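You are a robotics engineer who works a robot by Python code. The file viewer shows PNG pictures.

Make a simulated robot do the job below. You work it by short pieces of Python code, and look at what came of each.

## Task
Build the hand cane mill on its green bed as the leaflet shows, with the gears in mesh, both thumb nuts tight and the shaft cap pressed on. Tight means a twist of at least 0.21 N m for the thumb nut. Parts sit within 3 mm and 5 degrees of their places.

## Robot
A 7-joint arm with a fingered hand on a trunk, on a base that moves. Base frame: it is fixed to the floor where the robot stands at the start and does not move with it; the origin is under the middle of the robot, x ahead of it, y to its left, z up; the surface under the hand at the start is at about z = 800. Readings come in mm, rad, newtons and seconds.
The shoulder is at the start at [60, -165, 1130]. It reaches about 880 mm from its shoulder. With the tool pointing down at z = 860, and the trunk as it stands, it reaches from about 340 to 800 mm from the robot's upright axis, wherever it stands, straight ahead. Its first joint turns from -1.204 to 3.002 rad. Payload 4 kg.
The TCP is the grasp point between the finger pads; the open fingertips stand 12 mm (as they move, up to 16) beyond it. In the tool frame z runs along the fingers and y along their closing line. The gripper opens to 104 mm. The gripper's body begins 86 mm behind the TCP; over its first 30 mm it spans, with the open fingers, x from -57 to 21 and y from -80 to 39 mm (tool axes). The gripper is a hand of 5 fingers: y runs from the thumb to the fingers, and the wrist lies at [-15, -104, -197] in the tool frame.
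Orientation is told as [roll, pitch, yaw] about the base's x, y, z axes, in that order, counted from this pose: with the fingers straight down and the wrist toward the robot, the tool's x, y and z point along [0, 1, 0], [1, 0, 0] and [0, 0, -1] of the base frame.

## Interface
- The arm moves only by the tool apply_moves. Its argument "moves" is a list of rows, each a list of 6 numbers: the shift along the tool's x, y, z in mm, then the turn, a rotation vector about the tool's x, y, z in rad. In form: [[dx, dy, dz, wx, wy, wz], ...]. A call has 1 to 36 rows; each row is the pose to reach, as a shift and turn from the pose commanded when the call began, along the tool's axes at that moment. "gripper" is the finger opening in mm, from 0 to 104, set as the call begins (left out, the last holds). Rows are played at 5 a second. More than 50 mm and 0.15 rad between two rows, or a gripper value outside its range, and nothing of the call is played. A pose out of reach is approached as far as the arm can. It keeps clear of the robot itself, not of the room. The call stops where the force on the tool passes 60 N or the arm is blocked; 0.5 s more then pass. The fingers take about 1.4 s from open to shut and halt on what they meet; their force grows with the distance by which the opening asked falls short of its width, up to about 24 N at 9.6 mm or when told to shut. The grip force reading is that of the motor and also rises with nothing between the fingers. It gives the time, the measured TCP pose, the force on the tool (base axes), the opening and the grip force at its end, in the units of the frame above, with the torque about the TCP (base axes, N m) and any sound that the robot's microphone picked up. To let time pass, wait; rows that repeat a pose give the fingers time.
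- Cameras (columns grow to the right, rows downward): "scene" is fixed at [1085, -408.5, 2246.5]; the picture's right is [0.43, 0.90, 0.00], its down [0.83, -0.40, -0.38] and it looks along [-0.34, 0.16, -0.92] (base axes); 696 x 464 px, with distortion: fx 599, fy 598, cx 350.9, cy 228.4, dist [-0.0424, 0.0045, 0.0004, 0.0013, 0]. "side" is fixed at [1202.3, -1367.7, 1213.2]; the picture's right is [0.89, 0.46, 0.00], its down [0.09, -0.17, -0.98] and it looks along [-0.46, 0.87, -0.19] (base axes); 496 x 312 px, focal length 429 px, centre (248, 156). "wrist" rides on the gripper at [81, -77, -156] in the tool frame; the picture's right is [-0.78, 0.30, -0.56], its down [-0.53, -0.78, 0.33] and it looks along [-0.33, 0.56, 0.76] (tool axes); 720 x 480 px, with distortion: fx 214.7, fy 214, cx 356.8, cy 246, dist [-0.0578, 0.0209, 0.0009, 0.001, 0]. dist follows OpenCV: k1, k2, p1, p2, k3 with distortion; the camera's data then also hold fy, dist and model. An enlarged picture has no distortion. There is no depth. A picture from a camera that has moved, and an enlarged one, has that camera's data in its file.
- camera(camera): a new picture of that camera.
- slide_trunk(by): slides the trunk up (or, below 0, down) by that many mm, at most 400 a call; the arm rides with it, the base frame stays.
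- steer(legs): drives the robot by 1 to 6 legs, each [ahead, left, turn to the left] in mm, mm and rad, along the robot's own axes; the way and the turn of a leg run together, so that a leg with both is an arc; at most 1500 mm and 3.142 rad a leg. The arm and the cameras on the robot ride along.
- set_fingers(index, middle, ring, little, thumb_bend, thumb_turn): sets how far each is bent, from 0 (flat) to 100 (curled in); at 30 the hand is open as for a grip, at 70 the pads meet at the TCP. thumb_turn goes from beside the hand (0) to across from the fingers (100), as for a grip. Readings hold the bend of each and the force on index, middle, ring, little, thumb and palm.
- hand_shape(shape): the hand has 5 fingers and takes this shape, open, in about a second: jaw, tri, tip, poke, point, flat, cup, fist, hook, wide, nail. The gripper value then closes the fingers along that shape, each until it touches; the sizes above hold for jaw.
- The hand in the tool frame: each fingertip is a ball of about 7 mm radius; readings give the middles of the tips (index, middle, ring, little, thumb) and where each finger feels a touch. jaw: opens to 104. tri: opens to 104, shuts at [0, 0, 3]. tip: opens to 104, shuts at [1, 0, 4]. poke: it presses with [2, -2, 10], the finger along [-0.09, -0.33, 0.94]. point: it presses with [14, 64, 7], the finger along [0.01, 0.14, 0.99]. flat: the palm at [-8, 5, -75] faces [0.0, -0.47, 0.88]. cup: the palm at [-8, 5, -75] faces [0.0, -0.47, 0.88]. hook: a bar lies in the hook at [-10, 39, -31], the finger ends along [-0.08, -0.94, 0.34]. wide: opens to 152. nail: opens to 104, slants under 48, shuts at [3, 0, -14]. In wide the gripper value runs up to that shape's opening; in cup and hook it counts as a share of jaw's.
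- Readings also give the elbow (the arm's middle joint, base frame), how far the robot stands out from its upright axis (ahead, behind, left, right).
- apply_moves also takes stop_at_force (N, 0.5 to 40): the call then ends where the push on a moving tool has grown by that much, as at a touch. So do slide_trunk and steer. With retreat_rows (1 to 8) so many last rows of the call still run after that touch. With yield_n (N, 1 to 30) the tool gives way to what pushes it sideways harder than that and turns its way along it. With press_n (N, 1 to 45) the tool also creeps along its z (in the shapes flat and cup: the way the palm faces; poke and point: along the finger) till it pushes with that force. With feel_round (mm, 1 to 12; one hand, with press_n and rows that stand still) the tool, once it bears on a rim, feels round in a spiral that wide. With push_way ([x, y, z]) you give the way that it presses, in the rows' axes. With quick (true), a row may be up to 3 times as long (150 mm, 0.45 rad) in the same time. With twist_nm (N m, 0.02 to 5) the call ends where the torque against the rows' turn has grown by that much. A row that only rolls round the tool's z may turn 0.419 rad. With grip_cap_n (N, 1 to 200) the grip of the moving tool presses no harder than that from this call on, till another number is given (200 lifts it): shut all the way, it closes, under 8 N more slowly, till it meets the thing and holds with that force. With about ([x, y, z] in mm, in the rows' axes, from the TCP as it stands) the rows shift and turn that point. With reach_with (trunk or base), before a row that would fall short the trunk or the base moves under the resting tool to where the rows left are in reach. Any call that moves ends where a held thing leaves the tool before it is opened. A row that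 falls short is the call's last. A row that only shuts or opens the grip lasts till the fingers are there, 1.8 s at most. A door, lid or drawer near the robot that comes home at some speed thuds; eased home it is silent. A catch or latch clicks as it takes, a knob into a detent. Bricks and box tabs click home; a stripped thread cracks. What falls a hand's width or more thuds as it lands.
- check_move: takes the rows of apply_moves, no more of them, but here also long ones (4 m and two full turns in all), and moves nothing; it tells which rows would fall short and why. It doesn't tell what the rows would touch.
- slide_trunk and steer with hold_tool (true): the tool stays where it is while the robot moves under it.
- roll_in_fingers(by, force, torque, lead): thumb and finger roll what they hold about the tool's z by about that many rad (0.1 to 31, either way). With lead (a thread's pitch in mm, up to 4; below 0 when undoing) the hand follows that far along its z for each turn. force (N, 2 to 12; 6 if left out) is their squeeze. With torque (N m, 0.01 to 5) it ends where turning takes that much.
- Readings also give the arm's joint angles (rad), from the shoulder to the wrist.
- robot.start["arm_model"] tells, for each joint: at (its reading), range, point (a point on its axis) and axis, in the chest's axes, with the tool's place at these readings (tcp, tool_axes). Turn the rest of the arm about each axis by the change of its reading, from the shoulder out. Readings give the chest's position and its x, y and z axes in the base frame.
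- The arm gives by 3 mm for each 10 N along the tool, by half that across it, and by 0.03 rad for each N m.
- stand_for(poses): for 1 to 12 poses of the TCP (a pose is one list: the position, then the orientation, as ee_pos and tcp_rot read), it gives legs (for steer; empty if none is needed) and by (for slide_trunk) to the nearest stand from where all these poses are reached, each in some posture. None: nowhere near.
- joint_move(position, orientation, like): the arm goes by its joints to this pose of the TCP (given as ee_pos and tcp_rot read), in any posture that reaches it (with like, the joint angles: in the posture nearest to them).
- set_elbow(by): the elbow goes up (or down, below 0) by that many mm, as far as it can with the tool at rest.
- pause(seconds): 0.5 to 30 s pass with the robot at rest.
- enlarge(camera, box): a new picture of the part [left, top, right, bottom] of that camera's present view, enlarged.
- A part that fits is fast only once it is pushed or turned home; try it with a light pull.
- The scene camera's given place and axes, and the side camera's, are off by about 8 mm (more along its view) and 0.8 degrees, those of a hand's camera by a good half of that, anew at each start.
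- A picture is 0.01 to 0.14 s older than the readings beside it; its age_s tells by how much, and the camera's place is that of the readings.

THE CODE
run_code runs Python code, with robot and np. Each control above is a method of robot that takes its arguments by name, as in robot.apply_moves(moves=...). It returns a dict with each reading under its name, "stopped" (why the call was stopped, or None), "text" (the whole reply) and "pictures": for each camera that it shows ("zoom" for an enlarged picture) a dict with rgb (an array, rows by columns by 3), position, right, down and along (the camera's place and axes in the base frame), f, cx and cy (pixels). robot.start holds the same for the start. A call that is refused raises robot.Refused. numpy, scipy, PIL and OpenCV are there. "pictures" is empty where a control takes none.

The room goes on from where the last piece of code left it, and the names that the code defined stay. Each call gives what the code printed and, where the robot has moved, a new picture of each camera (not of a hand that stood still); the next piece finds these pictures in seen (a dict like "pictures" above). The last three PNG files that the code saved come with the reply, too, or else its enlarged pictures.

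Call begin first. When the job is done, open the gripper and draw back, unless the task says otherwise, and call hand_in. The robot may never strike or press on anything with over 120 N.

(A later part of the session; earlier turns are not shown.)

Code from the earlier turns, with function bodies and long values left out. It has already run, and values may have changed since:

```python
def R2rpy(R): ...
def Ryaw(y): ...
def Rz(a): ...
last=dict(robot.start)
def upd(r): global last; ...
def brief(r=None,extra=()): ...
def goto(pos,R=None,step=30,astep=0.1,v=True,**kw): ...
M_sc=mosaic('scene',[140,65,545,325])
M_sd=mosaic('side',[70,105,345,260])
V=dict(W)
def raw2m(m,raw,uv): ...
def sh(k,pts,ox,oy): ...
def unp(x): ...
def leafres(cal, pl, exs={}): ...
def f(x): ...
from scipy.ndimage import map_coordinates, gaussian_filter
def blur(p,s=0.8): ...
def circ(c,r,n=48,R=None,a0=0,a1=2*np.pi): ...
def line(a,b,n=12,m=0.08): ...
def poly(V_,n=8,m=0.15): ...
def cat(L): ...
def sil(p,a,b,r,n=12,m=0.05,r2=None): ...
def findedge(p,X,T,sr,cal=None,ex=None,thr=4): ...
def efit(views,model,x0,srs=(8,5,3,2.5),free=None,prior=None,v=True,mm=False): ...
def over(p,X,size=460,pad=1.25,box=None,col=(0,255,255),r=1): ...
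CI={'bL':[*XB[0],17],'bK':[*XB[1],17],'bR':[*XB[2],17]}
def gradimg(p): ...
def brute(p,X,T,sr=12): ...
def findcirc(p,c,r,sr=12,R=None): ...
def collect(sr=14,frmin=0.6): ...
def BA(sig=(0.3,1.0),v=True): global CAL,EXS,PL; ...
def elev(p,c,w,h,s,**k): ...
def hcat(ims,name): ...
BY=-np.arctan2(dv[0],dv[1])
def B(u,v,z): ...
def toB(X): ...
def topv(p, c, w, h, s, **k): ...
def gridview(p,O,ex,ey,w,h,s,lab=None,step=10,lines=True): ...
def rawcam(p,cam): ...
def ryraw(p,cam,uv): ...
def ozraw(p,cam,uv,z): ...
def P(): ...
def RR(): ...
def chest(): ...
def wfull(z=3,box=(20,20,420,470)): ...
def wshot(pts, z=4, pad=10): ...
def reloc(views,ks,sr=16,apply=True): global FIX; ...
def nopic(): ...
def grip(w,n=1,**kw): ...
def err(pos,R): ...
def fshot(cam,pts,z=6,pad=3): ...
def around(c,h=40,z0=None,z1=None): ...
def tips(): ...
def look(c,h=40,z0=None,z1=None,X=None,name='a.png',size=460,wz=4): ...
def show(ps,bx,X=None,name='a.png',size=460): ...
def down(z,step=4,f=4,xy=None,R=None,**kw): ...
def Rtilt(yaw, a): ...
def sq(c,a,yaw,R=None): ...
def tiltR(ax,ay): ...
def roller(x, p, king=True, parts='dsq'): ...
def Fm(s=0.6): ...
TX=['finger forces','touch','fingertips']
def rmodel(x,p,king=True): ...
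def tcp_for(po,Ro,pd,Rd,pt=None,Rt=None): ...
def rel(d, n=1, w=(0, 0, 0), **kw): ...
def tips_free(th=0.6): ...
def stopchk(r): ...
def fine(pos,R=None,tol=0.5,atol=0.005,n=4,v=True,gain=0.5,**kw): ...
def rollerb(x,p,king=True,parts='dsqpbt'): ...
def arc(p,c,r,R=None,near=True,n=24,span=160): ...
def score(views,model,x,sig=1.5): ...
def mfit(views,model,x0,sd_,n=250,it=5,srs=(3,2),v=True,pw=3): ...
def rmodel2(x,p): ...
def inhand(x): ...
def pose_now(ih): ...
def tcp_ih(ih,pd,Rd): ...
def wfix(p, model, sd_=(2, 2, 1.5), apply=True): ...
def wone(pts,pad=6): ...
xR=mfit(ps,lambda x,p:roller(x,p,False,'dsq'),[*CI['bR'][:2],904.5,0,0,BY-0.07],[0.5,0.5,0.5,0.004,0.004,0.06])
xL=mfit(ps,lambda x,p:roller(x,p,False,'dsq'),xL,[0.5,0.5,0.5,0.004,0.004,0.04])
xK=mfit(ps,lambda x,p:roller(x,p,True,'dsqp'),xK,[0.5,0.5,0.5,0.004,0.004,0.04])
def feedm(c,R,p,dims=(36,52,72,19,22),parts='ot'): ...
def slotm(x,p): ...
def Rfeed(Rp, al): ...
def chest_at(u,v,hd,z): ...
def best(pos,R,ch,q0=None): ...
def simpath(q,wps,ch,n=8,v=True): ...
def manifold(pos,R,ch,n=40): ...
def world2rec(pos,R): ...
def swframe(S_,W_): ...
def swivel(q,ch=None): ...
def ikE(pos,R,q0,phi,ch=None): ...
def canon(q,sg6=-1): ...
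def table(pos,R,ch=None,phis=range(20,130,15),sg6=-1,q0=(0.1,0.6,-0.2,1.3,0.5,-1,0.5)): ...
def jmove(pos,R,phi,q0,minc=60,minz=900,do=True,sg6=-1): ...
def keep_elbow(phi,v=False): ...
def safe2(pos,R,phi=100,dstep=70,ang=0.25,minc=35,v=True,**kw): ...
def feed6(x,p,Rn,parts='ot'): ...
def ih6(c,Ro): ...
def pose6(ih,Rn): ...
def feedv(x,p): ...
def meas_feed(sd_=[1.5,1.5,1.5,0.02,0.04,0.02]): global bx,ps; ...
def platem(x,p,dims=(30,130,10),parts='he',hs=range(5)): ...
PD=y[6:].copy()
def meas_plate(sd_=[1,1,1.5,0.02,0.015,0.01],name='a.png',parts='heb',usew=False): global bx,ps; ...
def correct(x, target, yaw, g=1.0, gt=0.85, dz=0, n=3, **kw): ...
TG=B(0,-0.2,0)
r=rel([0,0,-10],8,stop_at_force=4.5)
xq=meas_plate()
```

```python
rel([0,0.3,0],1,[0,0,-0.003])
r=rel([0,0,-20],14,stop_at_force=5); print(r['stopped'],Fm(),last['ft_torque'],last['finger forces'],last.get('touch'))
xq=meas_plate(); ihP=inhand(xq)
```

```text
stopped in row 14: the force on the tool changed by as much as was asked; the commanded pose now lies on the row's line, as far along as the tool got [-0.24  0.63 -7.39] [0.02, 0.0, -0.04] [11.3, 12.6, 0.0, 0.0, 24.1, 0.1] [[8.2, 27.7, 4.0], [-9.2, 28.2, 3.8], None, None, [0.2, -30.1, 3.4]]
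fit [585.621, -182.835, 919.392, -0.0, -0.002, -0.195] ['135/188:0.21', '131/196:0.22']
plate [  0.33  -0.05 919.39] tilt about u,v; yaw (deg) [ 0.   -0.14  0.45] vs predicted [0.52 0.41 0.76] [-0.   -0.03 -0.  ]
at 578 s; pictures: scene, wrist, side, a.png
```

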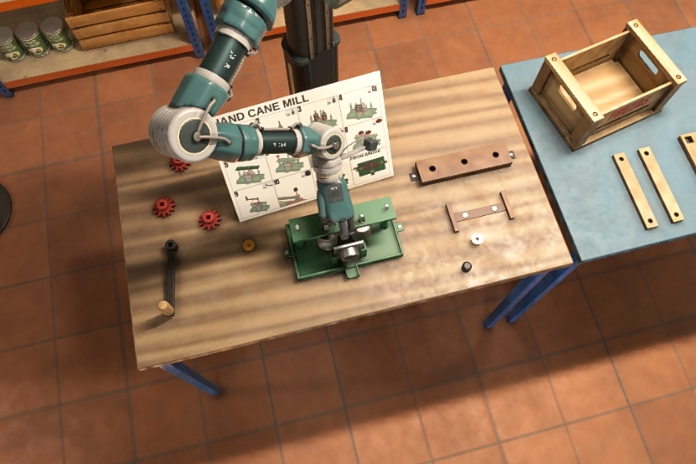

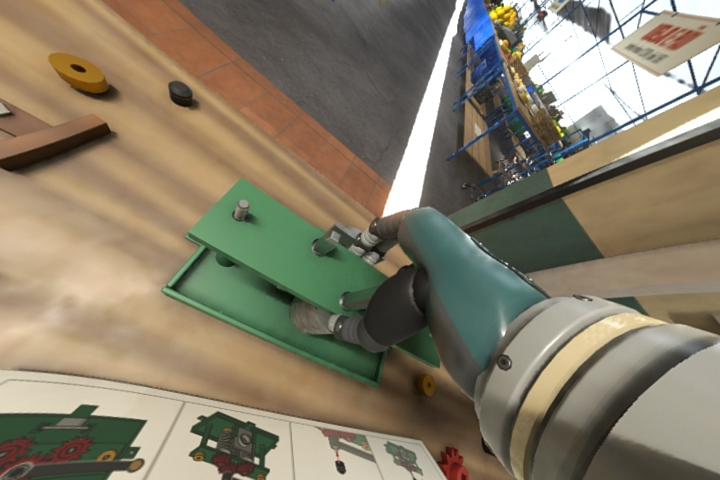

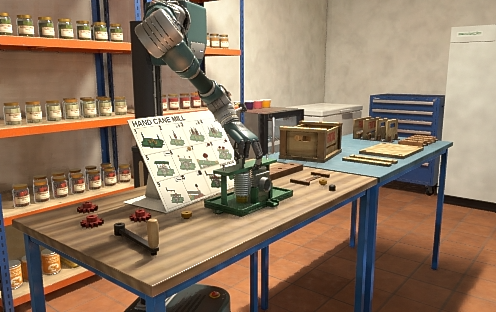

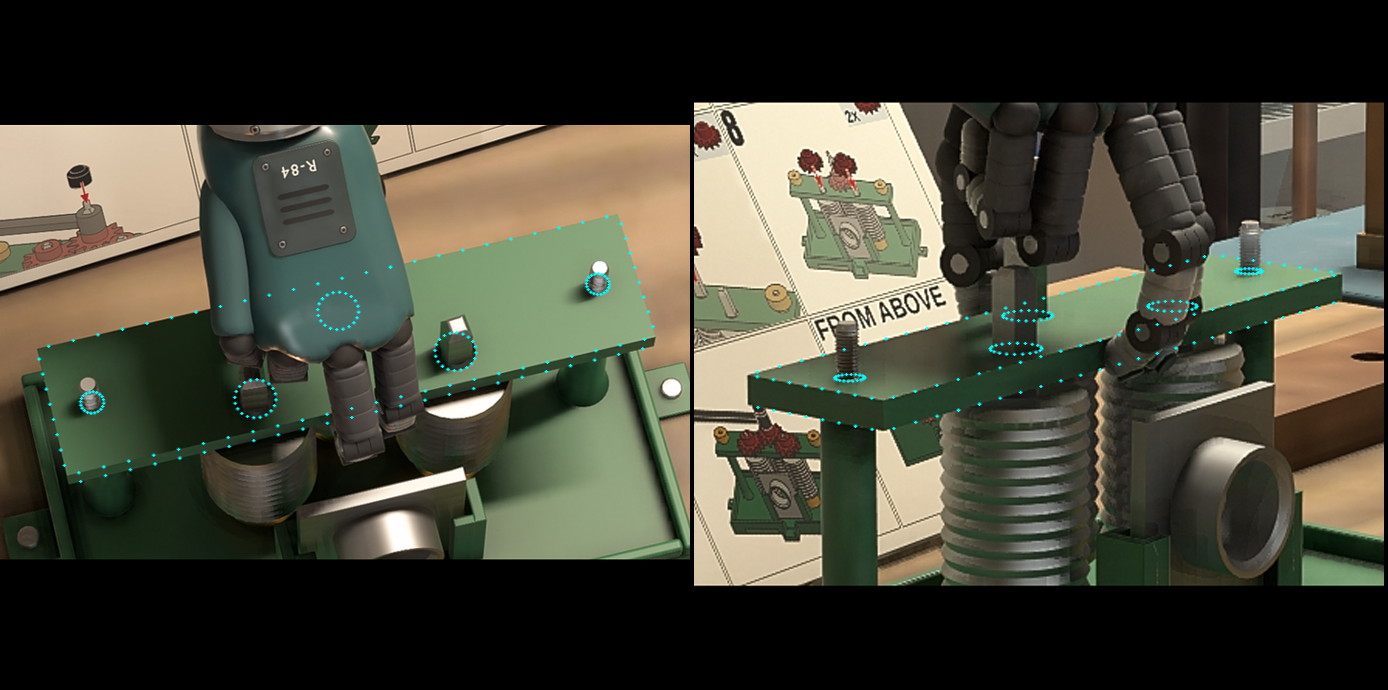

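```python
grip(54,2); grip(70,2); F=Fm(); brief(extra=['finger forces'])
assert tips_free() and np.linalg.norm(F)<2.5
stopchk(rel([0,0,95],19,stop_at_force=3))
upd(robot.hand_shape(shape='tip')); grip(50)
safe2(B(93,326,960),Ryaw(BY+0.4),98,dstep=150)
bx=np.array([B(u,v,z) for u in (-40,40) for v in (-135,135) for z in (890,990)])
ps=[fshot('scene',bx),fshot('side',bx)]
xq=mfit(ps,lambda x,p:platem(x,p,PD,'heb'),[*B(0,0,918.5),0,0,BY],[0.5,0.5,1,0.005,0.005,0.005],n=150,it=4); print(toB(xq[:3]))
xR=mfit(ps,lambda x,p:roller(x,p,False,'q'),xR,[0.4,0.4,0,0,0,0.04]); xL=mfit(ps,lambda x,p:roller(x,p,False,'q'),xL,[0.4,0.4,0,0,0,0.04]); xK=mfit(ps,lambda x,p:roller(x,p,True,'qp'),xK,[0.4,0.4,0,0.003,0.003,0.04])
print(np.degrees([xL[5]-BY,xK[5]-BY,xR[5]-BY]))
REF=ps
show(ps,bx,lambda p:platem(xq,p,PD,'heb')[0],size=690)
```

```text
t 581.3 pos [582.1, -188.2, 916.0] rot [-0.002, -0.001, -0.196] F [0.7, 0.3, -0.2] T [-0.01, 0.01, -0.04] w 69.6 gf 0.2 stop None finger forces [0.0, 0.0, 0.1, 0.1, 0.0, 0.1]
at [743.3 118.8 960.6] [ 0.   -0.    0.19] q [ 1.32  0.35 -1.89  1.52  0.61 -1.06  1.59] F [-1.2, 0.3, -0.2] clear 225 margin 0.67 sw 99 chest z 1379.7
fit [585.584, -182.84, 919.369, 0.001, 0.002, -0.195] ['169/188:0.15', '158/196:0.22']
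[  0.29  -0.07 919.37]
fit [591.996, -228.303, 904.421, 0.0, -0.004, -0.286] ['22/30:0.53', '26/30:0.37']
fit [608.545, -144.051, 904.482, -0.0, -0.003, -0.109] ['24/30:0.38', '28/30:0.19']
fit [570.685, -180.707, 904.43, -0.005, -0.001, -0.232] ['38/50:0.52', '41/50:0.24']
[ 5.37 -1.67 -4.75]
at 593 s; pictures: scene, wrist, side, a.png
```

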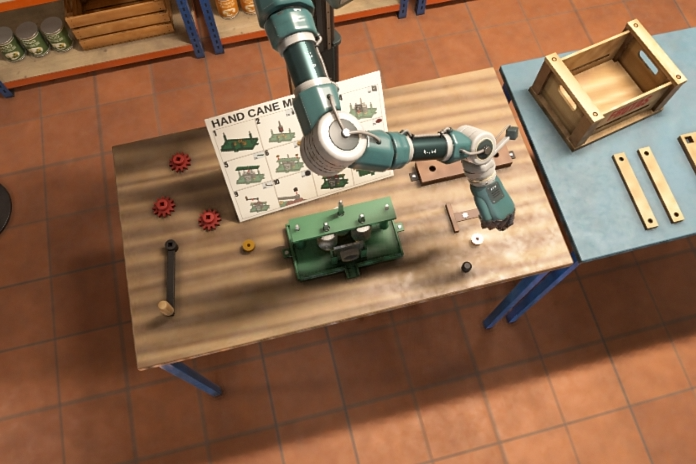

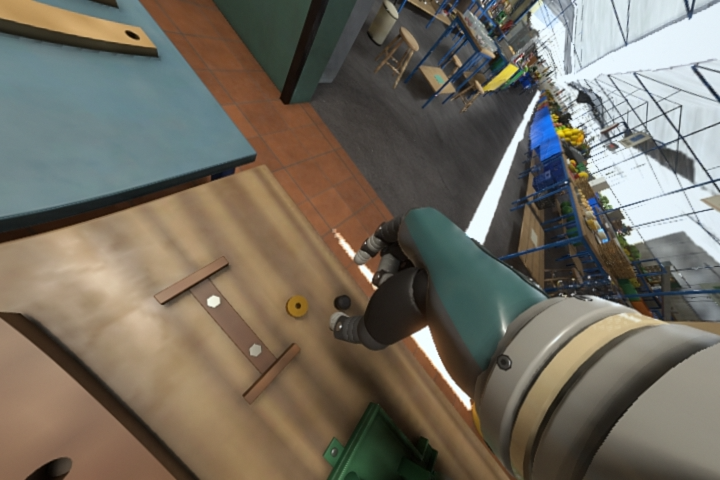

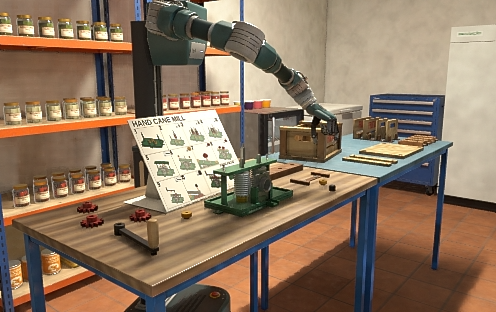

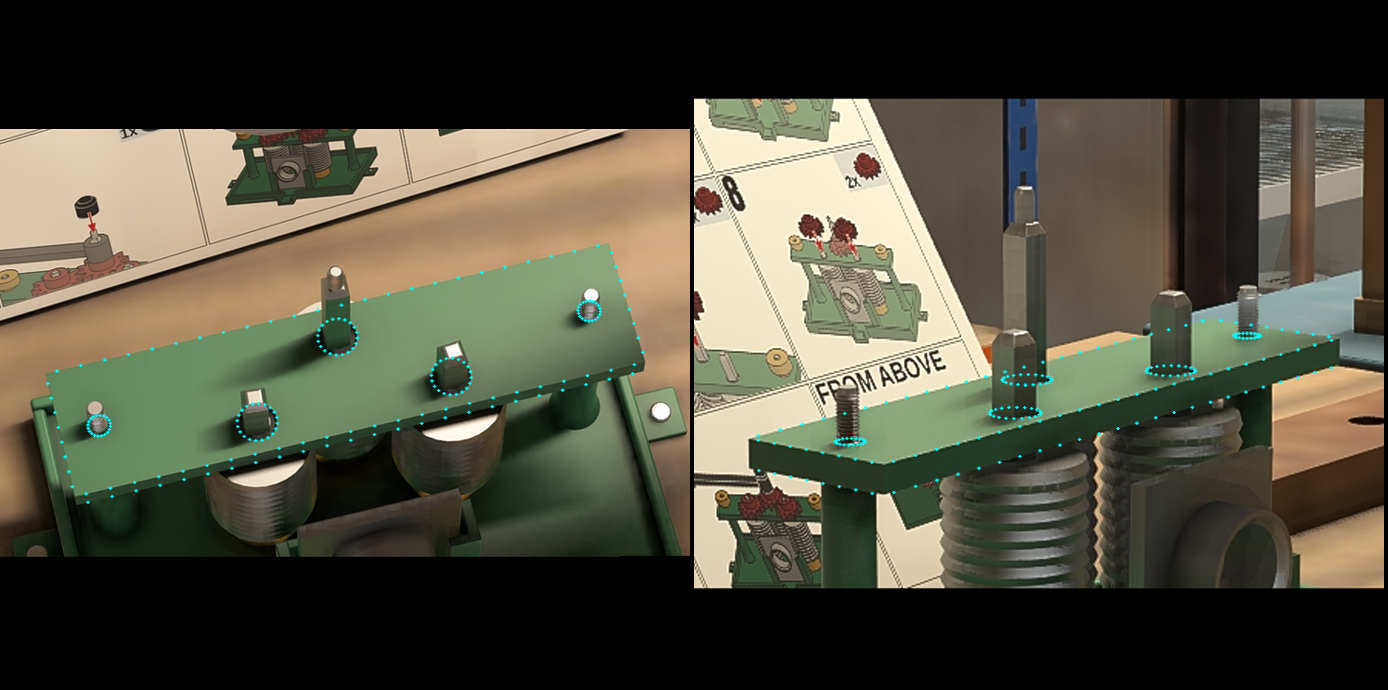

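```python
for k in ('sL','sR'):
    y=efit([M_sc,M_sd,V['B'],V['D']],lambda x,p:arc(p,x[:3],x[3],None,True,24,200),[*CI[k][:2],909,9],srs=(3,2))
m=fshot('side',around(CI['sR'][:3]-[0,0,8],10))
prof=elev(m,[*CI['sR'][:2],927],4,16,20,lines=False,step=1000).astype(float).mean((1,2)); prof=prof-gaussian_filter(prof,20); F_=np.abs(np.fft.rfft(prof*np.hanning(len(prof)),8192)); k=np.argmax(F_[100:])+100; print('pitch',8192/k/20)
def nutm(x,p,parts='o'):
    c=np.array(x[:3]); R=tiltR(x[3],x[4]) if len(x)>3 else np.eye(3); a=R[:,2]
    if p['cam']=='side': return cat([circ(c,14.9,30,R),arc(p,c-a*11,14.9,R,n=16),sil(p,c-a*1,c-a*10,14.9,5),circ(c,4,12,R)])
    return cat([circ(c,14.9,40,R),circ(c,4,16,R),arc(p,c-a*11,14.9,R,n=16,span=130)])
Rn=Ryaw(BY+0.25)
cN=CI['n2'][:3]
safe2(cN+[0,0,35],Rn,98,dstep=150,step=15); Fm()
m=wone(around(cN,35)); xn=mfit([m],lambda x,p:nutm(x,p),cN,[2,2,0.7],n=150,it=4); print(xn-cN)
hcat([over(m,np.vstack([nutm(xn,m)[0],tips()[[0,4]]]),460,1,box=around(cN,35)),elev(fshot('side',around(CI['sR'][:3],20)),[*CI['sR'][:2],927],30,30,15,lines=False,step=5)],'a.png')
```

```text
fit [606.759, -77.173, 909.558, 8.954] ['20/24:0.29', '19/24:0.40', '16/24:0.38', '19/24:0.35']
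fit [563.458, -288.68, 909.32, 8.973] ['22/24:0.24', '19/24:0.37', '12/24:1.00', '21/24:0.18']
pitch 1.244984802431611
at [741.5 118.  853.3] [0.   0.   0.05] q [ 1.12  0.21 -1.93  1.21  0.49 -0.98  1.75] F [-0.2, -0.2, -0.9] clear 191 margin 0.62 sw 97 chest z 1381.1
fit [742.874, 117.411, 814.978] ['55/72:0.53']
[ 0.68 -0.85 -2.42]
at 597 s; pictures: scene, wrist, side, a.png
```

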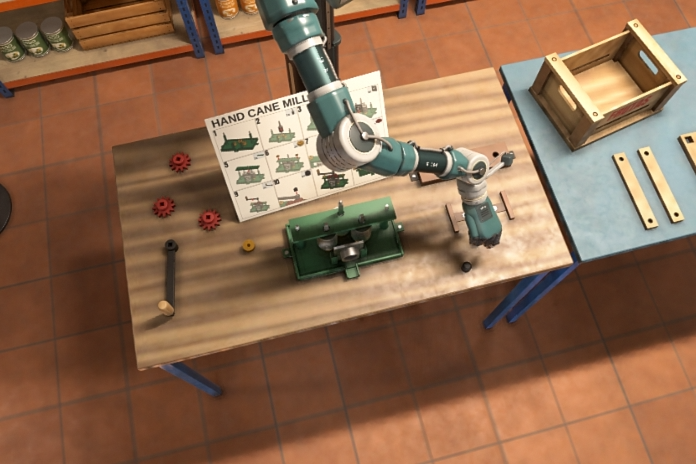

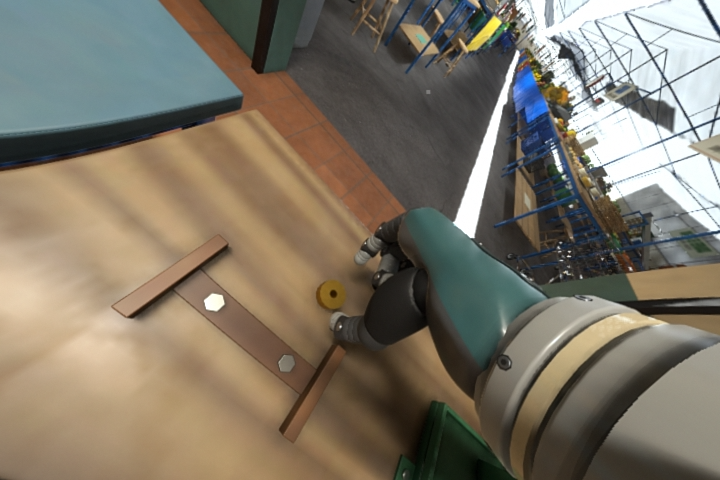

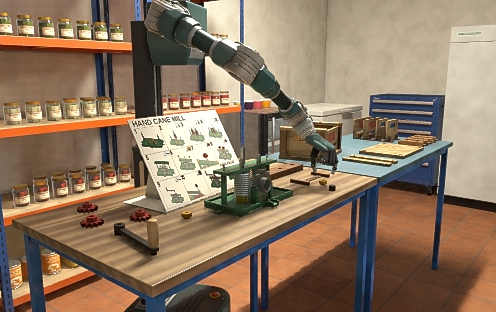

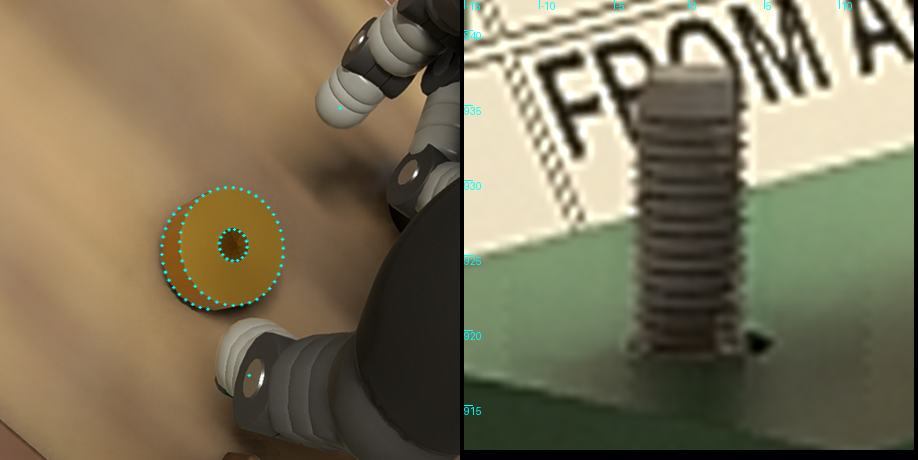

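```python
xn=mfit([m],lambda x,p:nutm(x,p),cN,[2,2,0],n=150,it=4)
stopchk(rel(xn+[0,0,-5.3+3.5]-P(),14,stop_at_force=2.5)); Fm(); print(P()-cN)
r=grip(34,1); r=grip(15,3,grip_cap_n=10); brief(extra=TX)
rel([0,0,25],5); print(Fm(),last['finger forces'])
def meas_nut(c0,sd_=[1.2,1.2,1.2,0.05,0.05],name='a.png',extra=None,use=(0,1,2),wf=None,h=28):
    global ps,bx
    bx=around(c0[:3]-np.array([0,0,8]),h); ps=[fshot('scene',bx),fshot('side',bx),wone(bx if wf is None else around(c0[:3]-np.array([0,0,12]),h+14))]
    if wf is not None: wfix(ps[2],wf)
    x=mfit([ps[i] for i in use],nutm,c0,sd_,n=250,it=5)
    if name: show(ps,bx,lambda p:nutm(x,p)[0] if extra is None else np.vstack([nutm(x,p)[0],extra]))
    return x
xn=meas_nut(np.r_[P()+[0,0,1.8],0,0],use=(1,2)); print(xn[:3]-P())
```

```text
fit [742.087, 118.286, 817.4] ['48/72:0.68']
[ 0.64  0.43 -1.59]
t 603.6 pos [742.3, 113.6, 815.2] rot [0.0, 0.001, 0.051] F [0.0, -0.2, -0.1] T [0.03, 0.01, 0.03] w 24.8 gf 9.8 stop None finger forces [9.3, 0.0, 0.1, 0.1, 9.2, 0.0] touch [[0.3, 14.4, 4.0], None, None, None, [-2.3, -15.8, 2.8]] fingertips [[-1.0, 18.2, 3.1], [-7.9, -4.1, -54.8], [-24.9, -5.7, -62.8], [-35.7, -6.8, -69.2], [-1.5, -20.5, 2.8]]
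[-0.58  0.26 -0.7 ] [8.6, 0.0, 0.1, 0.1, 8.7, 0.0]
fit [742.232, 118.936, 842.053, 0.011, -0.002] ['64/68:0.24', '28/72:1.08']
[-1.    0.95  2.14]
at 606 s; pictures: scene, wrist, side, a.png
```

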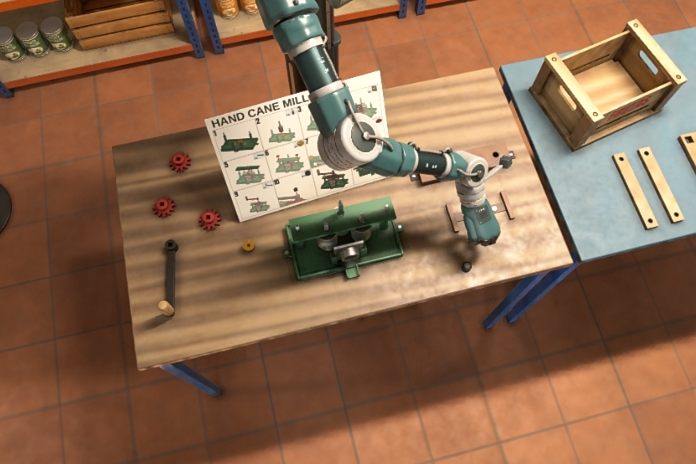

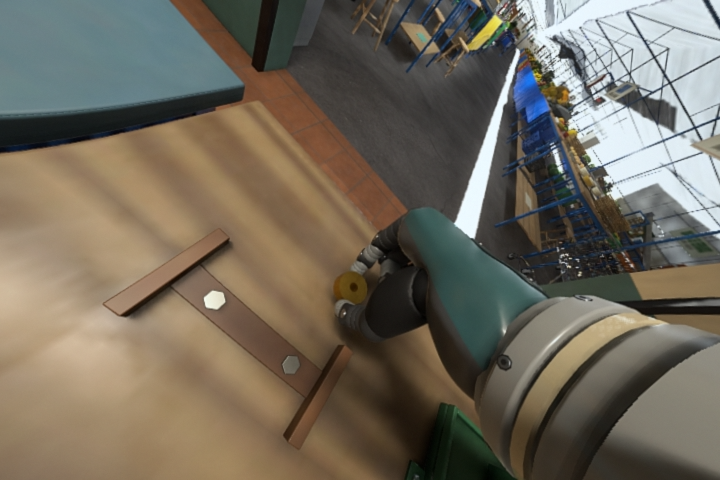

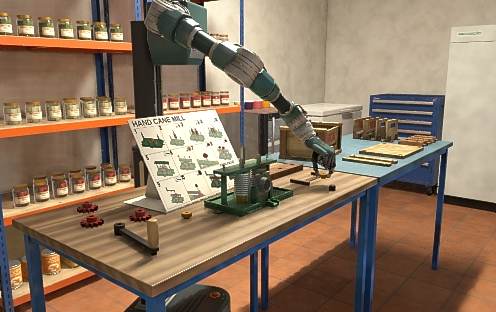

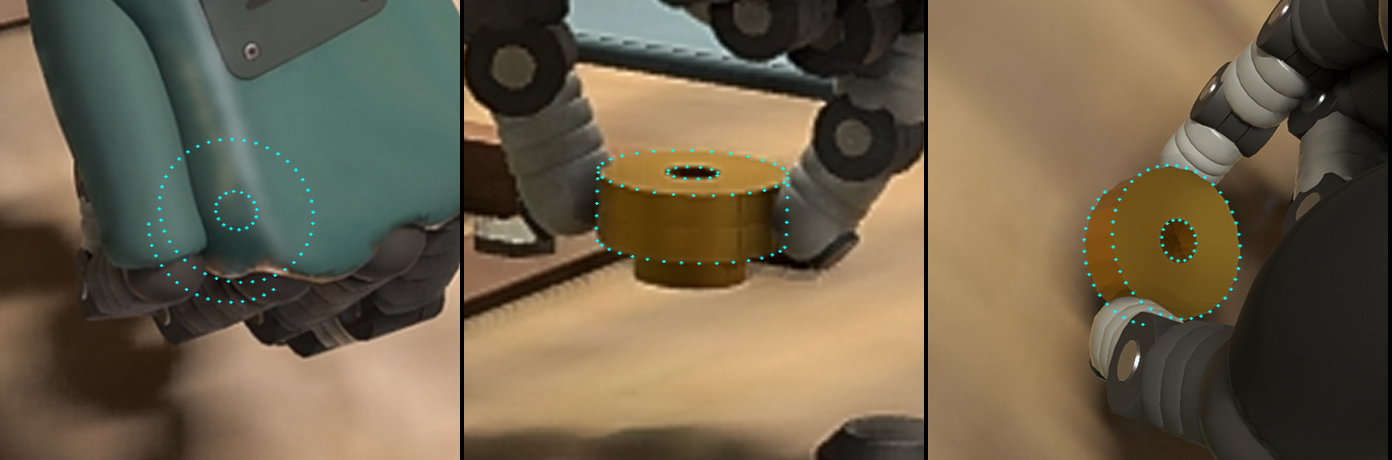

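```python
ihN=(RR().T@(xn[:3]-P()),RR().T@tiltR(xn[3],xn[4])@Rz(R2rpy(RR())[2]))
SL=np.r_[606.9,-77.15,936.9]; SR=np.r_[563.5,-288.6,936.8]
safe2(P()+[0,0,150],RR(),98,dstep=200,step=15)
Rn=Ryaw(BY+np.radians(45))
pt=SL+[0,0,17+8]-Rn@ihN[0]
safe2(pt+[0,0,30],Rn,98,dstep=150,step=15); stopchk(goto(pt,Rn,step=6,stop_at_force=2.5)); Fm()
XP=xq.copy()
def plateL(q):
    c=XP[:3]; R=Rz(XP[5]); f=lambda u,v,z=0:c+R@np.array([u,v,z]); hu,hv,th=PD
    return cat([line(f(-hu,30),f(-hu,hv),20,0.03),line(f(-hu,hv),f(hu,hv),14,0.03),line(f(hu,85),f(hu,hv),8),line(f(-hu,30,-th),f(-hu,hv,-th),20,0.03)])
xn=meas_nut(np.r_[P()+RR()@ihN[0],0,0],use=(1,2),wf=plateL,extra=np.vstack([plateL(None)[0],circ(SL,3.3,12)[0]])); print('offset',xn[:3]-tiltR(xn[3],xn[4])[:,2]*17-SL)
```

```text
at [743.1 118.6 988.7] [0.   0.   0.05] q [ 1.35  0.34 -1.85  1.55  0.66 -1.21  1.67] F [-0.4, 0.1, -0.2] clear 230 margin 0.72 sw 97 chest z 1381.5
at [608.8 -78.5 989.5] [ 0.   -0.    0.59] q [ 1.46  1.1  -2.14  2.23  0.35 -0.79  1.32] F [-0.7, 0.5, -0.4] clear 150 margin 0.28 sw 108 chest z 1374.2
t 616.6 pos [608.1, -80.9, 960.4] rot [0.002, 0.001, 0.573] F [-0.3, 0.0, -1.6] T [0.01, 0.01, 0.01] w 24.6 gf 10.0 stop None
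fit [-0.713, -2.072, 4.562] ['48/62:0.08']
fit [608.987, -79.594, 963.197, 0.001, 0.013] ['63/68:0.28', '56/72:0.58']
offset [ 1.87 -2.43  9.3 ]
at 617 s; pictures: scene, wrist, side, a.png
```

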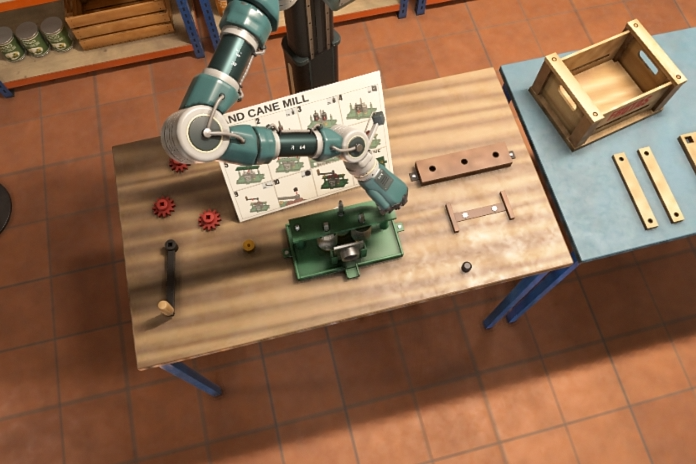

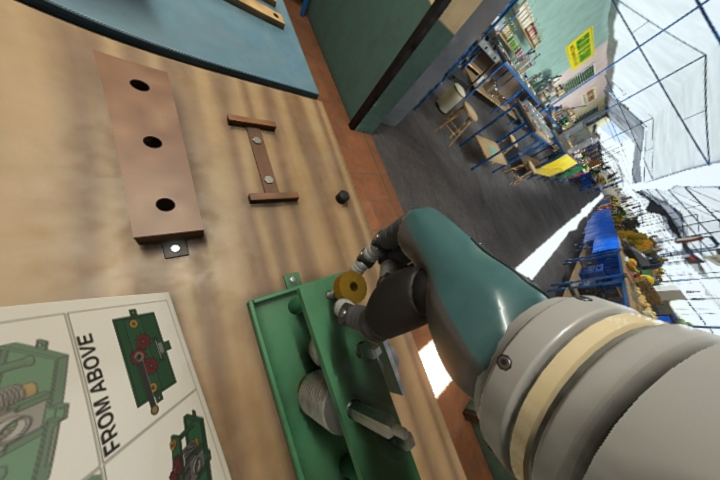

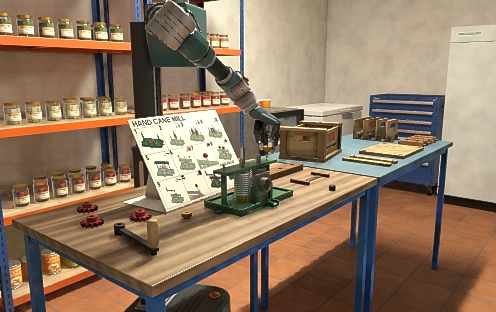

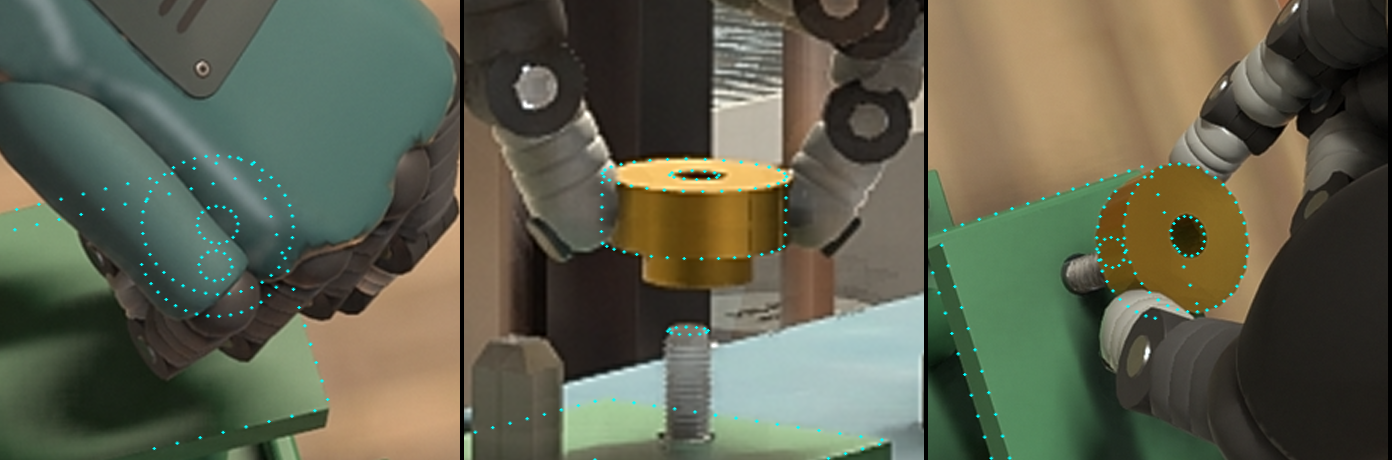

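```python
def nutm(x,p,parts='o'):
    c=np.array(x[:3]); R=tiltR(x[3],x[4]) if len(x)>3 else np.eye(3); a=R[:,2]
    if p['cam']=='side': return cat([arc(p,c,14.9,R,False,14,130),arc(p,c,14.9,R,True,14,130),arc(p,c-a*11,14.9,R,n=14,span=130),sil(p,c-a*13.5,c-a*16.5,8.9,12),arc(p,c-a*17,8.9,R,n=8,span=130),circ(c,4,16,R)])
    return cat([circ(c,14.9,30,R),circ(c,4,16,R),arc(p,c-a*11,14.9,R,n=12,span=130)])
y=efit([M_sd],lambda x,p:cat([sil(p,x[:3]-[0,0,14.5],x[:3]-[0,0,16.5],x[3],8)]),[*CI['n2'][:3],9],srs=(3,2),free=[0,3])
def meas_nut(c0,sd_=[1.2,1.2,1.2,0.04,0.04],name='a.png',extra=None,use=(1,2),wf=None,h=28):
    global ps,bx
    bx=around(c0[:3]-np.array([0,0,8]),h); ps=[fshot('scene',bx),fshot('side',bx),wone(bx if wf is None else around(c0[:3]-np.array([0,0,12]),h+14))]
    if wf is not None: wfix(ps[2],wf,(2,2,0))
    x=mfit([ps[i] for i in use],nutm,c0,sd_,n=250,it=5)
    if name: show(ps,bx,lambda p:nutm(x,p)[0] if extra is None else np.vstack([nutm(x,p)[0],extra]))
    return x
def nut_off(xn,S_): return xn[:3]-tiltR(xn[3],xn[4])[:,2]*17-S_
exL=np.vstack([plateL(None)[0],circ(SL,3.3,12)[0]])
xn=meas_nut(xn+[0.5,0.5,0,0,0],wf=plateL,extra=exL); o=nut_off(xn,SL); print('offset',o)
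rel([-o[0],-o[1],-(o[2]-2.5)],4); Fm()
xn=meas_nut(np.r_[SL+[0,0,19.5],xn[3:]],wf=plateL,extra=exL); o=nut_off(xn,SL); print('offset',o)
```

```text
fit [742.188, 118.259, 817.4, 8.681] ['16/16:0.23']
fit [1.065, -2.082, 0.0] ['47/62:0.15']
fit [608.785, -78.536, 962.938, 0.013, -0.006] ['88/90:0.21', '22/58:1.05']
offset [ 1.99 -1.16  9.04]
fit [-0.219, -2.966, 0.0] ['47/62:0.12']
fit [606.459, -77.774, 956.46, 0.021, -0.019] ['78/90:0.40', '27/58:0.89']
offset [-0.12 -0.26  2.57]
at 619 s; pictures: scene, wrist, side, a.png
```

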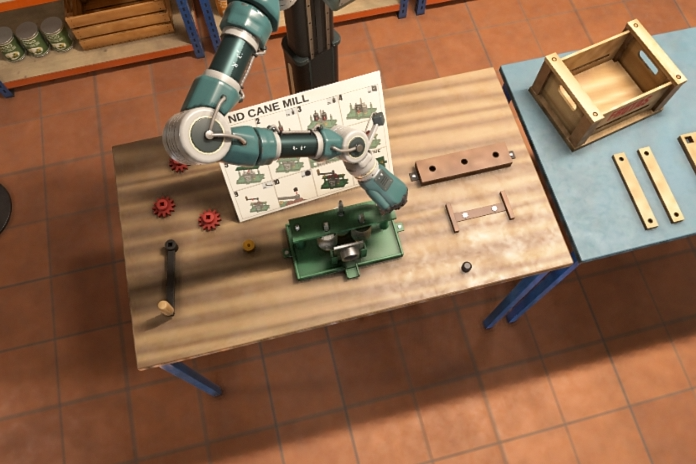

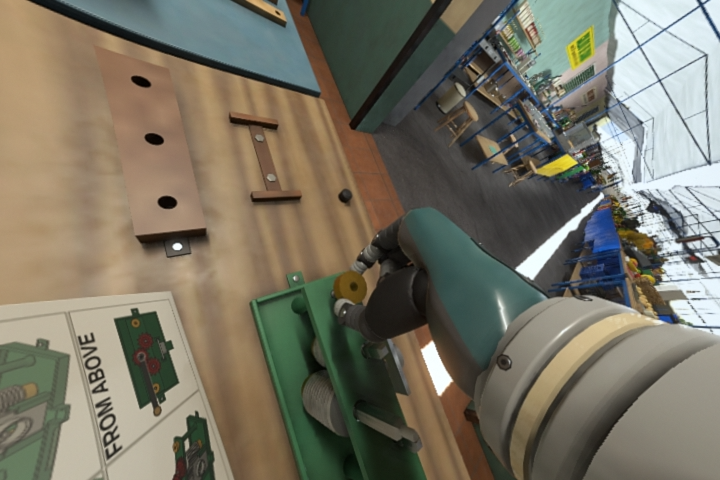

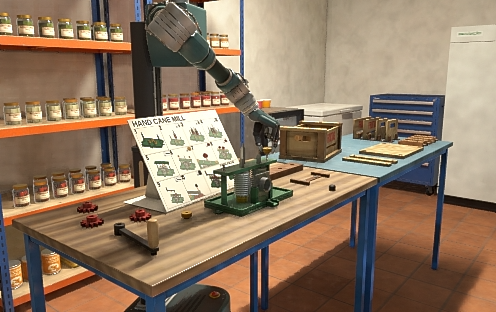

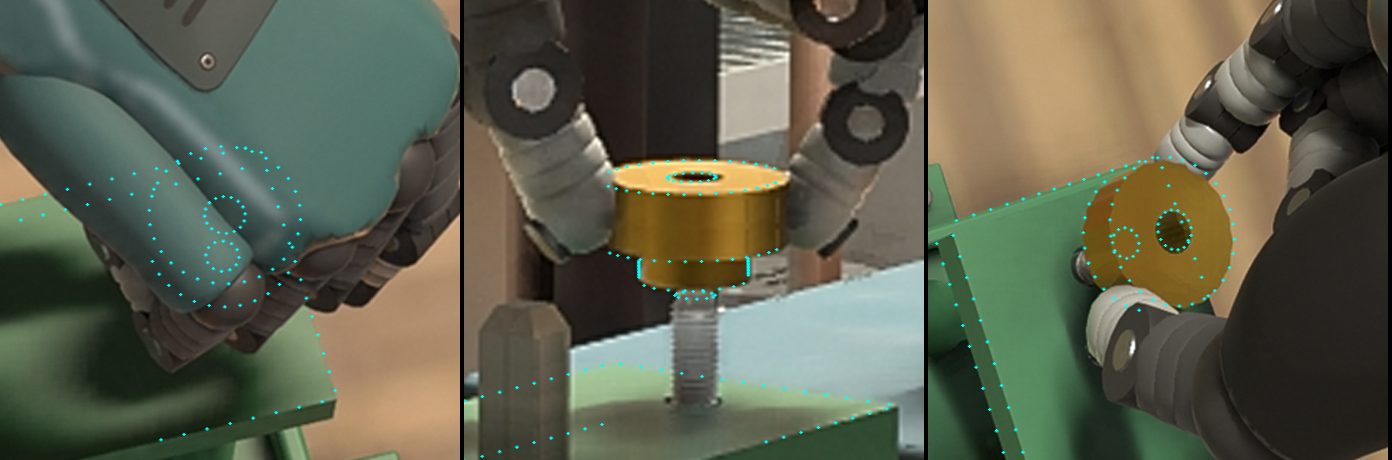

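```python
rel([0.3,0.3,0],1)
r=rel([0,0,-14],14,stop_at_force=3); print(r['stopped'],Fm(),last['finger forces'])
z=P()[2]
xn=meas_nut(np.r_[SL[:2],z+2.5,0,0],[0.7,0.7,2,0.04,0.04],wf=plateL,extra=exL); o=nut_off(xn,SL); print('offset',o)
```

```text
None [ 0.01 -0.57 -0.31] [9.0, 0.0, 0.0, 0.0, 9.0, 0.0]
fit [-0.12, -2.42, 0.0] ['47/62:0.13']
fit [606.88, -78.298, 942.8, -0.014, -0.032] ['78/90:0.49', '33/58:0.70']
offset [  0.52  -1.38 -11.09]
at 623 s; pictures: scene, wrist, side, a.png
```

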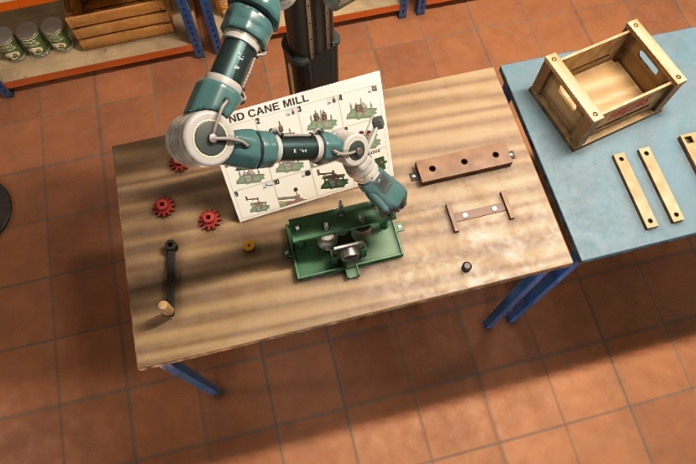

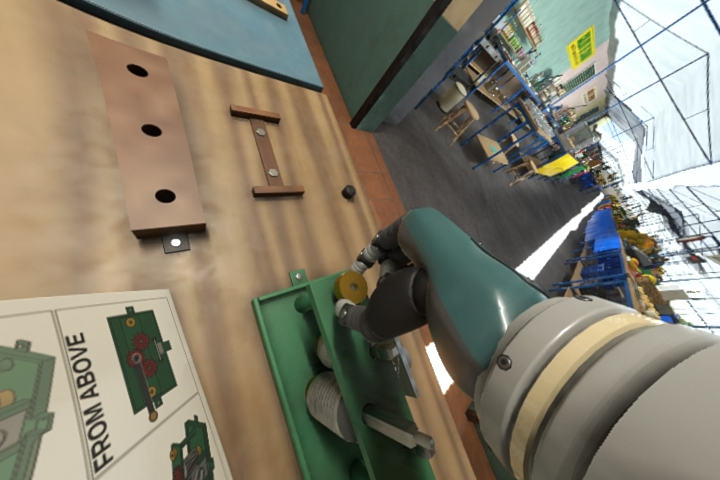

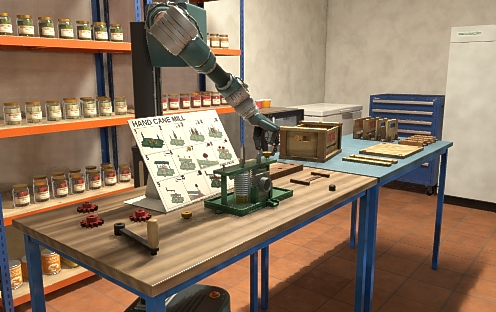

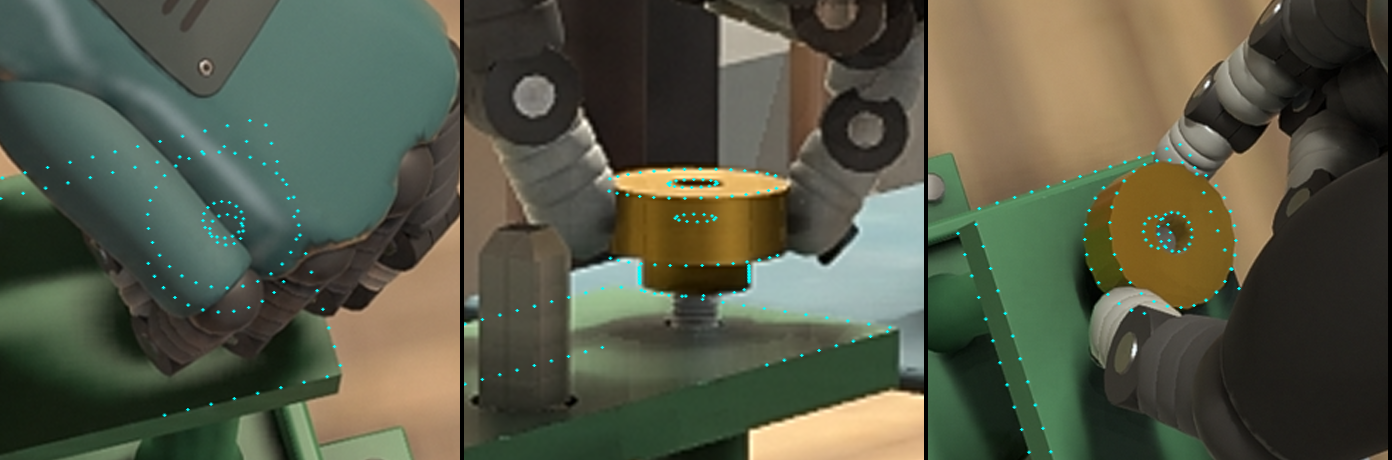

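```python
r=rel([0,0,-8],10,stop_at_force=3); print(r['stopped'],Fm(),last['finger forces'])
def nutz(S_,z0,sdz=1.5,name='a.png'):
    global ps,bx
    bx=around(np.r_[S_[:2],z0-8],24); p=fshot('side',bx)
    x=mfit([p],nutm,np.r_[S_[:2],z0,0,0],[0.4,0,sdz,0,0],n=150,it=4,v=False)
    if name: show([p,wone(bx)],bx,lambda q:nutm(x,q)[0] if q['cam']=='side' else np.array([[0,0,-1e5]]),name)
    print('nut top z %.2f, gap under it %.2f'%(x[2],x[2]-17-919.4),x[:2]-S_[:2]); return x
xn=nutz(SL,P()[2]+2.5)
```

```text
stopped in row 6: the force on the tool changed by as much as was asked; the commanded pose now lies on the row's line, as far along as the tool got [ 0.08 -3.14  0.85] [9.2, 0.0, 0.0, 0.0, 10.3, 0.0]
nut top z 940.10, gap under it 3.70 [0.08 0.  ]
at 626 s; pictures: scene, wrist, side, a.png
```

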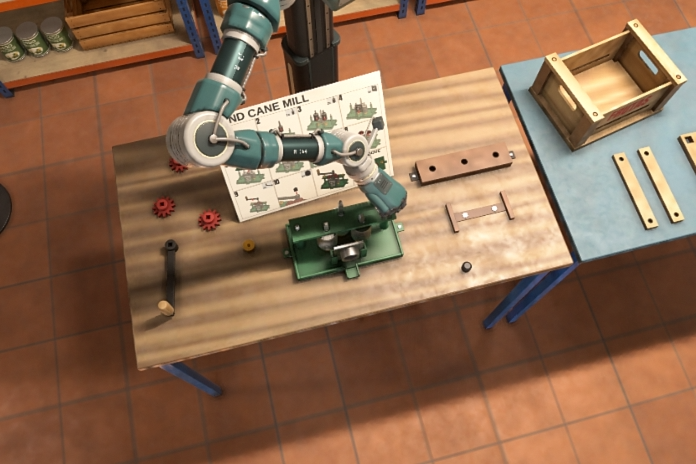

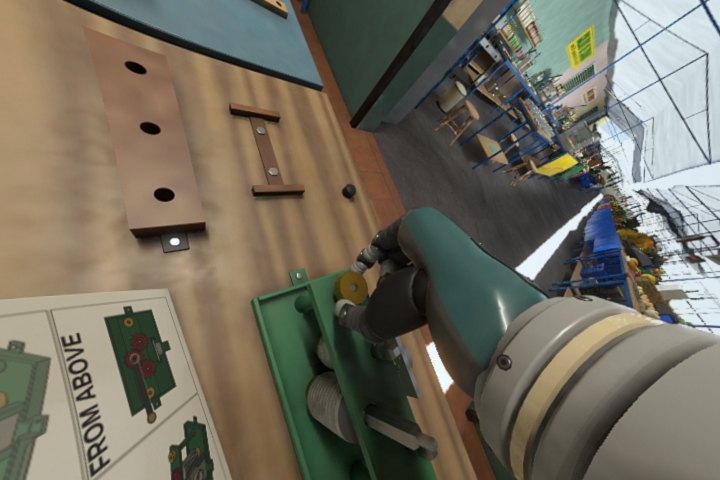

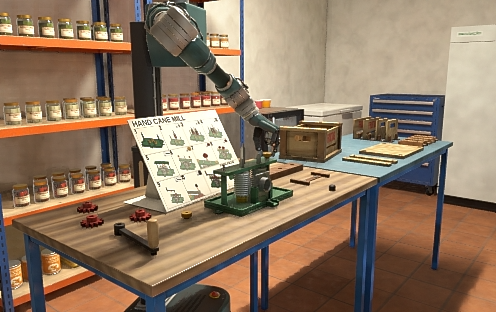

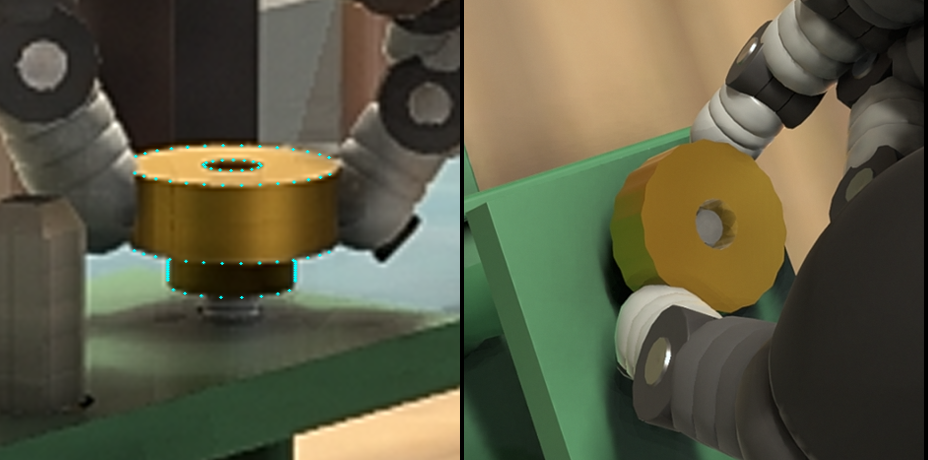

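```python
rel([0,-0.8,0],1); print(Fm())
r=upd(robot.roll_in_fingers(by=6.3,force=6,torque=0.1,lead=1.25)); print(r['text'])
xn=nutz(SL,xn[2]-1)
```

```text
[-0.92 -3.29  1.77]
t: 647.2
ee_pos: [605.1, -82.3, 936.2]
tcp_rot: [0.003, 0.001, 0.575]
force: [-0.2, 0.2, 0.0]
ft_torque: [0.02, 0.01, 0.02]
width: 32.9
gripper_force: 0.1
shape: tip
bend: [58.0, 95.0, 97.0, 98.0, 58.0, 100.0]
finger forces: [0.0, 0.1, 0.0, 0.0, 0.1, 0.1]
fingertips: [[4.9, 21.4, 3.4], [-7.8, -2.4, -50.4], [-24.5, -6.1, -59.5], [-37.0, -7.5, -65.0], [-4.8, -24.0, 2.9]]
joint angles: [1.279, 1.035, -2.1, 2.117, 0.194, -0.757, 1.422]
elbow: [483.6, -408.7, 1312.6]
trunk travel left (down, up): [-869.0, 41.0]
robot x, y, heading: [164.0, -17.5, 0.198]
stands out: [468.0, 240.0, 240.0, 528.0]
chest position: [169.1, -22.7, 1374.3]
chest axes: [[0.981, 0.1941, -0.0019], [-0.1941, 0.981, 0.003], [0.0024, -0.0026, 1.0]]
fingers rolled: 6.318
strokes: 10
nut top z 938.43, gap under it 2.03 [0.04 0.  ]
at 647 s; pictures: scene, wrist, side, a.png
```

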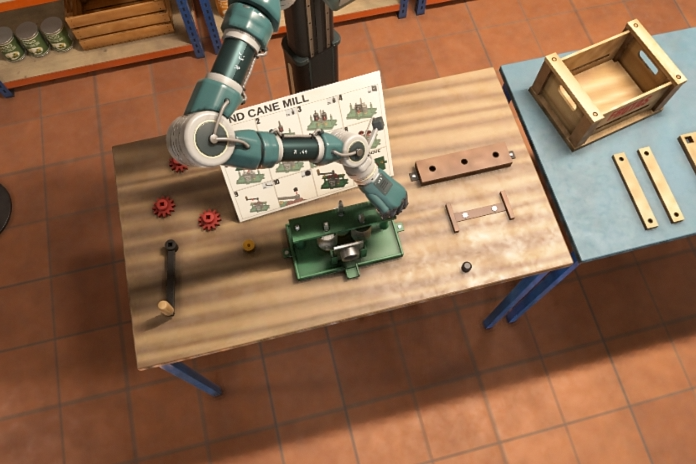

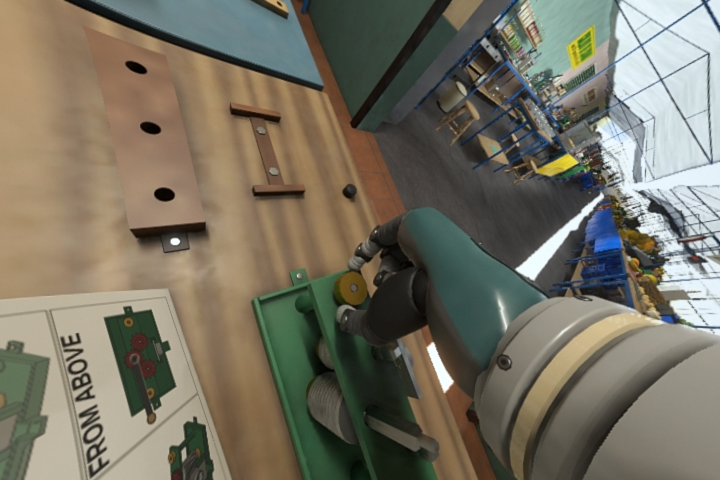

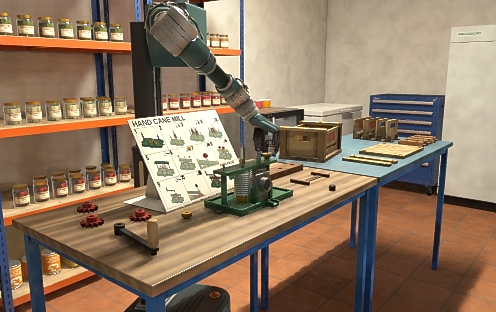

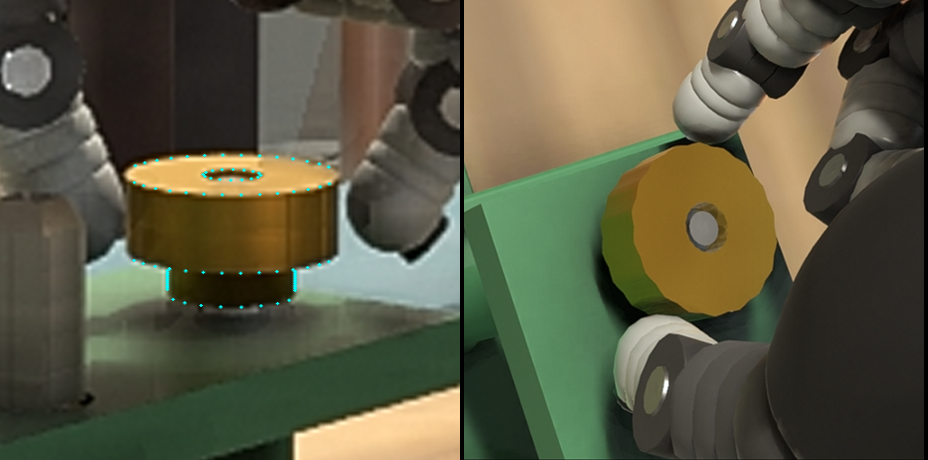

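```python
r=upd(robot.roll_in_fingers(by=14,force=7,torque=0.1,lead=1.5)); print({k:r[k] for k in r if k in('stopped','fingers rolled','strokes','ee_pos','tcp_rot','ft_torque','force')}); print(r['text'].split('chest axes')[1][80:]); print(r['text'][:200])
xn=nutz(SL,xn[2]-1.5)
```

```text
{'stopped': 'the twist at the wrist rose to the torque asked for', 'ee_pos': [605.0, -81.1, 934.0], 'tcp_rot': [0.003, 0.001, 0.575], 'force': [0.4, -0.1, -0.1], 'ft_torque': [0.01, 0.03, -0.01], 'fingers rolled': 8.936, 'strokes': 13}
ngers rolled: 8.936
strokes: 13
stopped: the twist at the wrist rose to the torque asked for
t: 675.7
ee_pos: [605.0, -81.1, 934.0]
tcp_rot: [0.003, 0.001, 0.575]
force: [0.4, -0.1, -0.1]
mean force: [-1.22, -1.04, 0.14]
ft_torque: [0.01, 0.03, -0.01]
width: 33.7
gripper_force: 0.0
shape: tip
nut top z 936.32, gap under it -0.08 [0.12 0.  ]
at 676 s; pictures: scene, wrist, side, a.png
```

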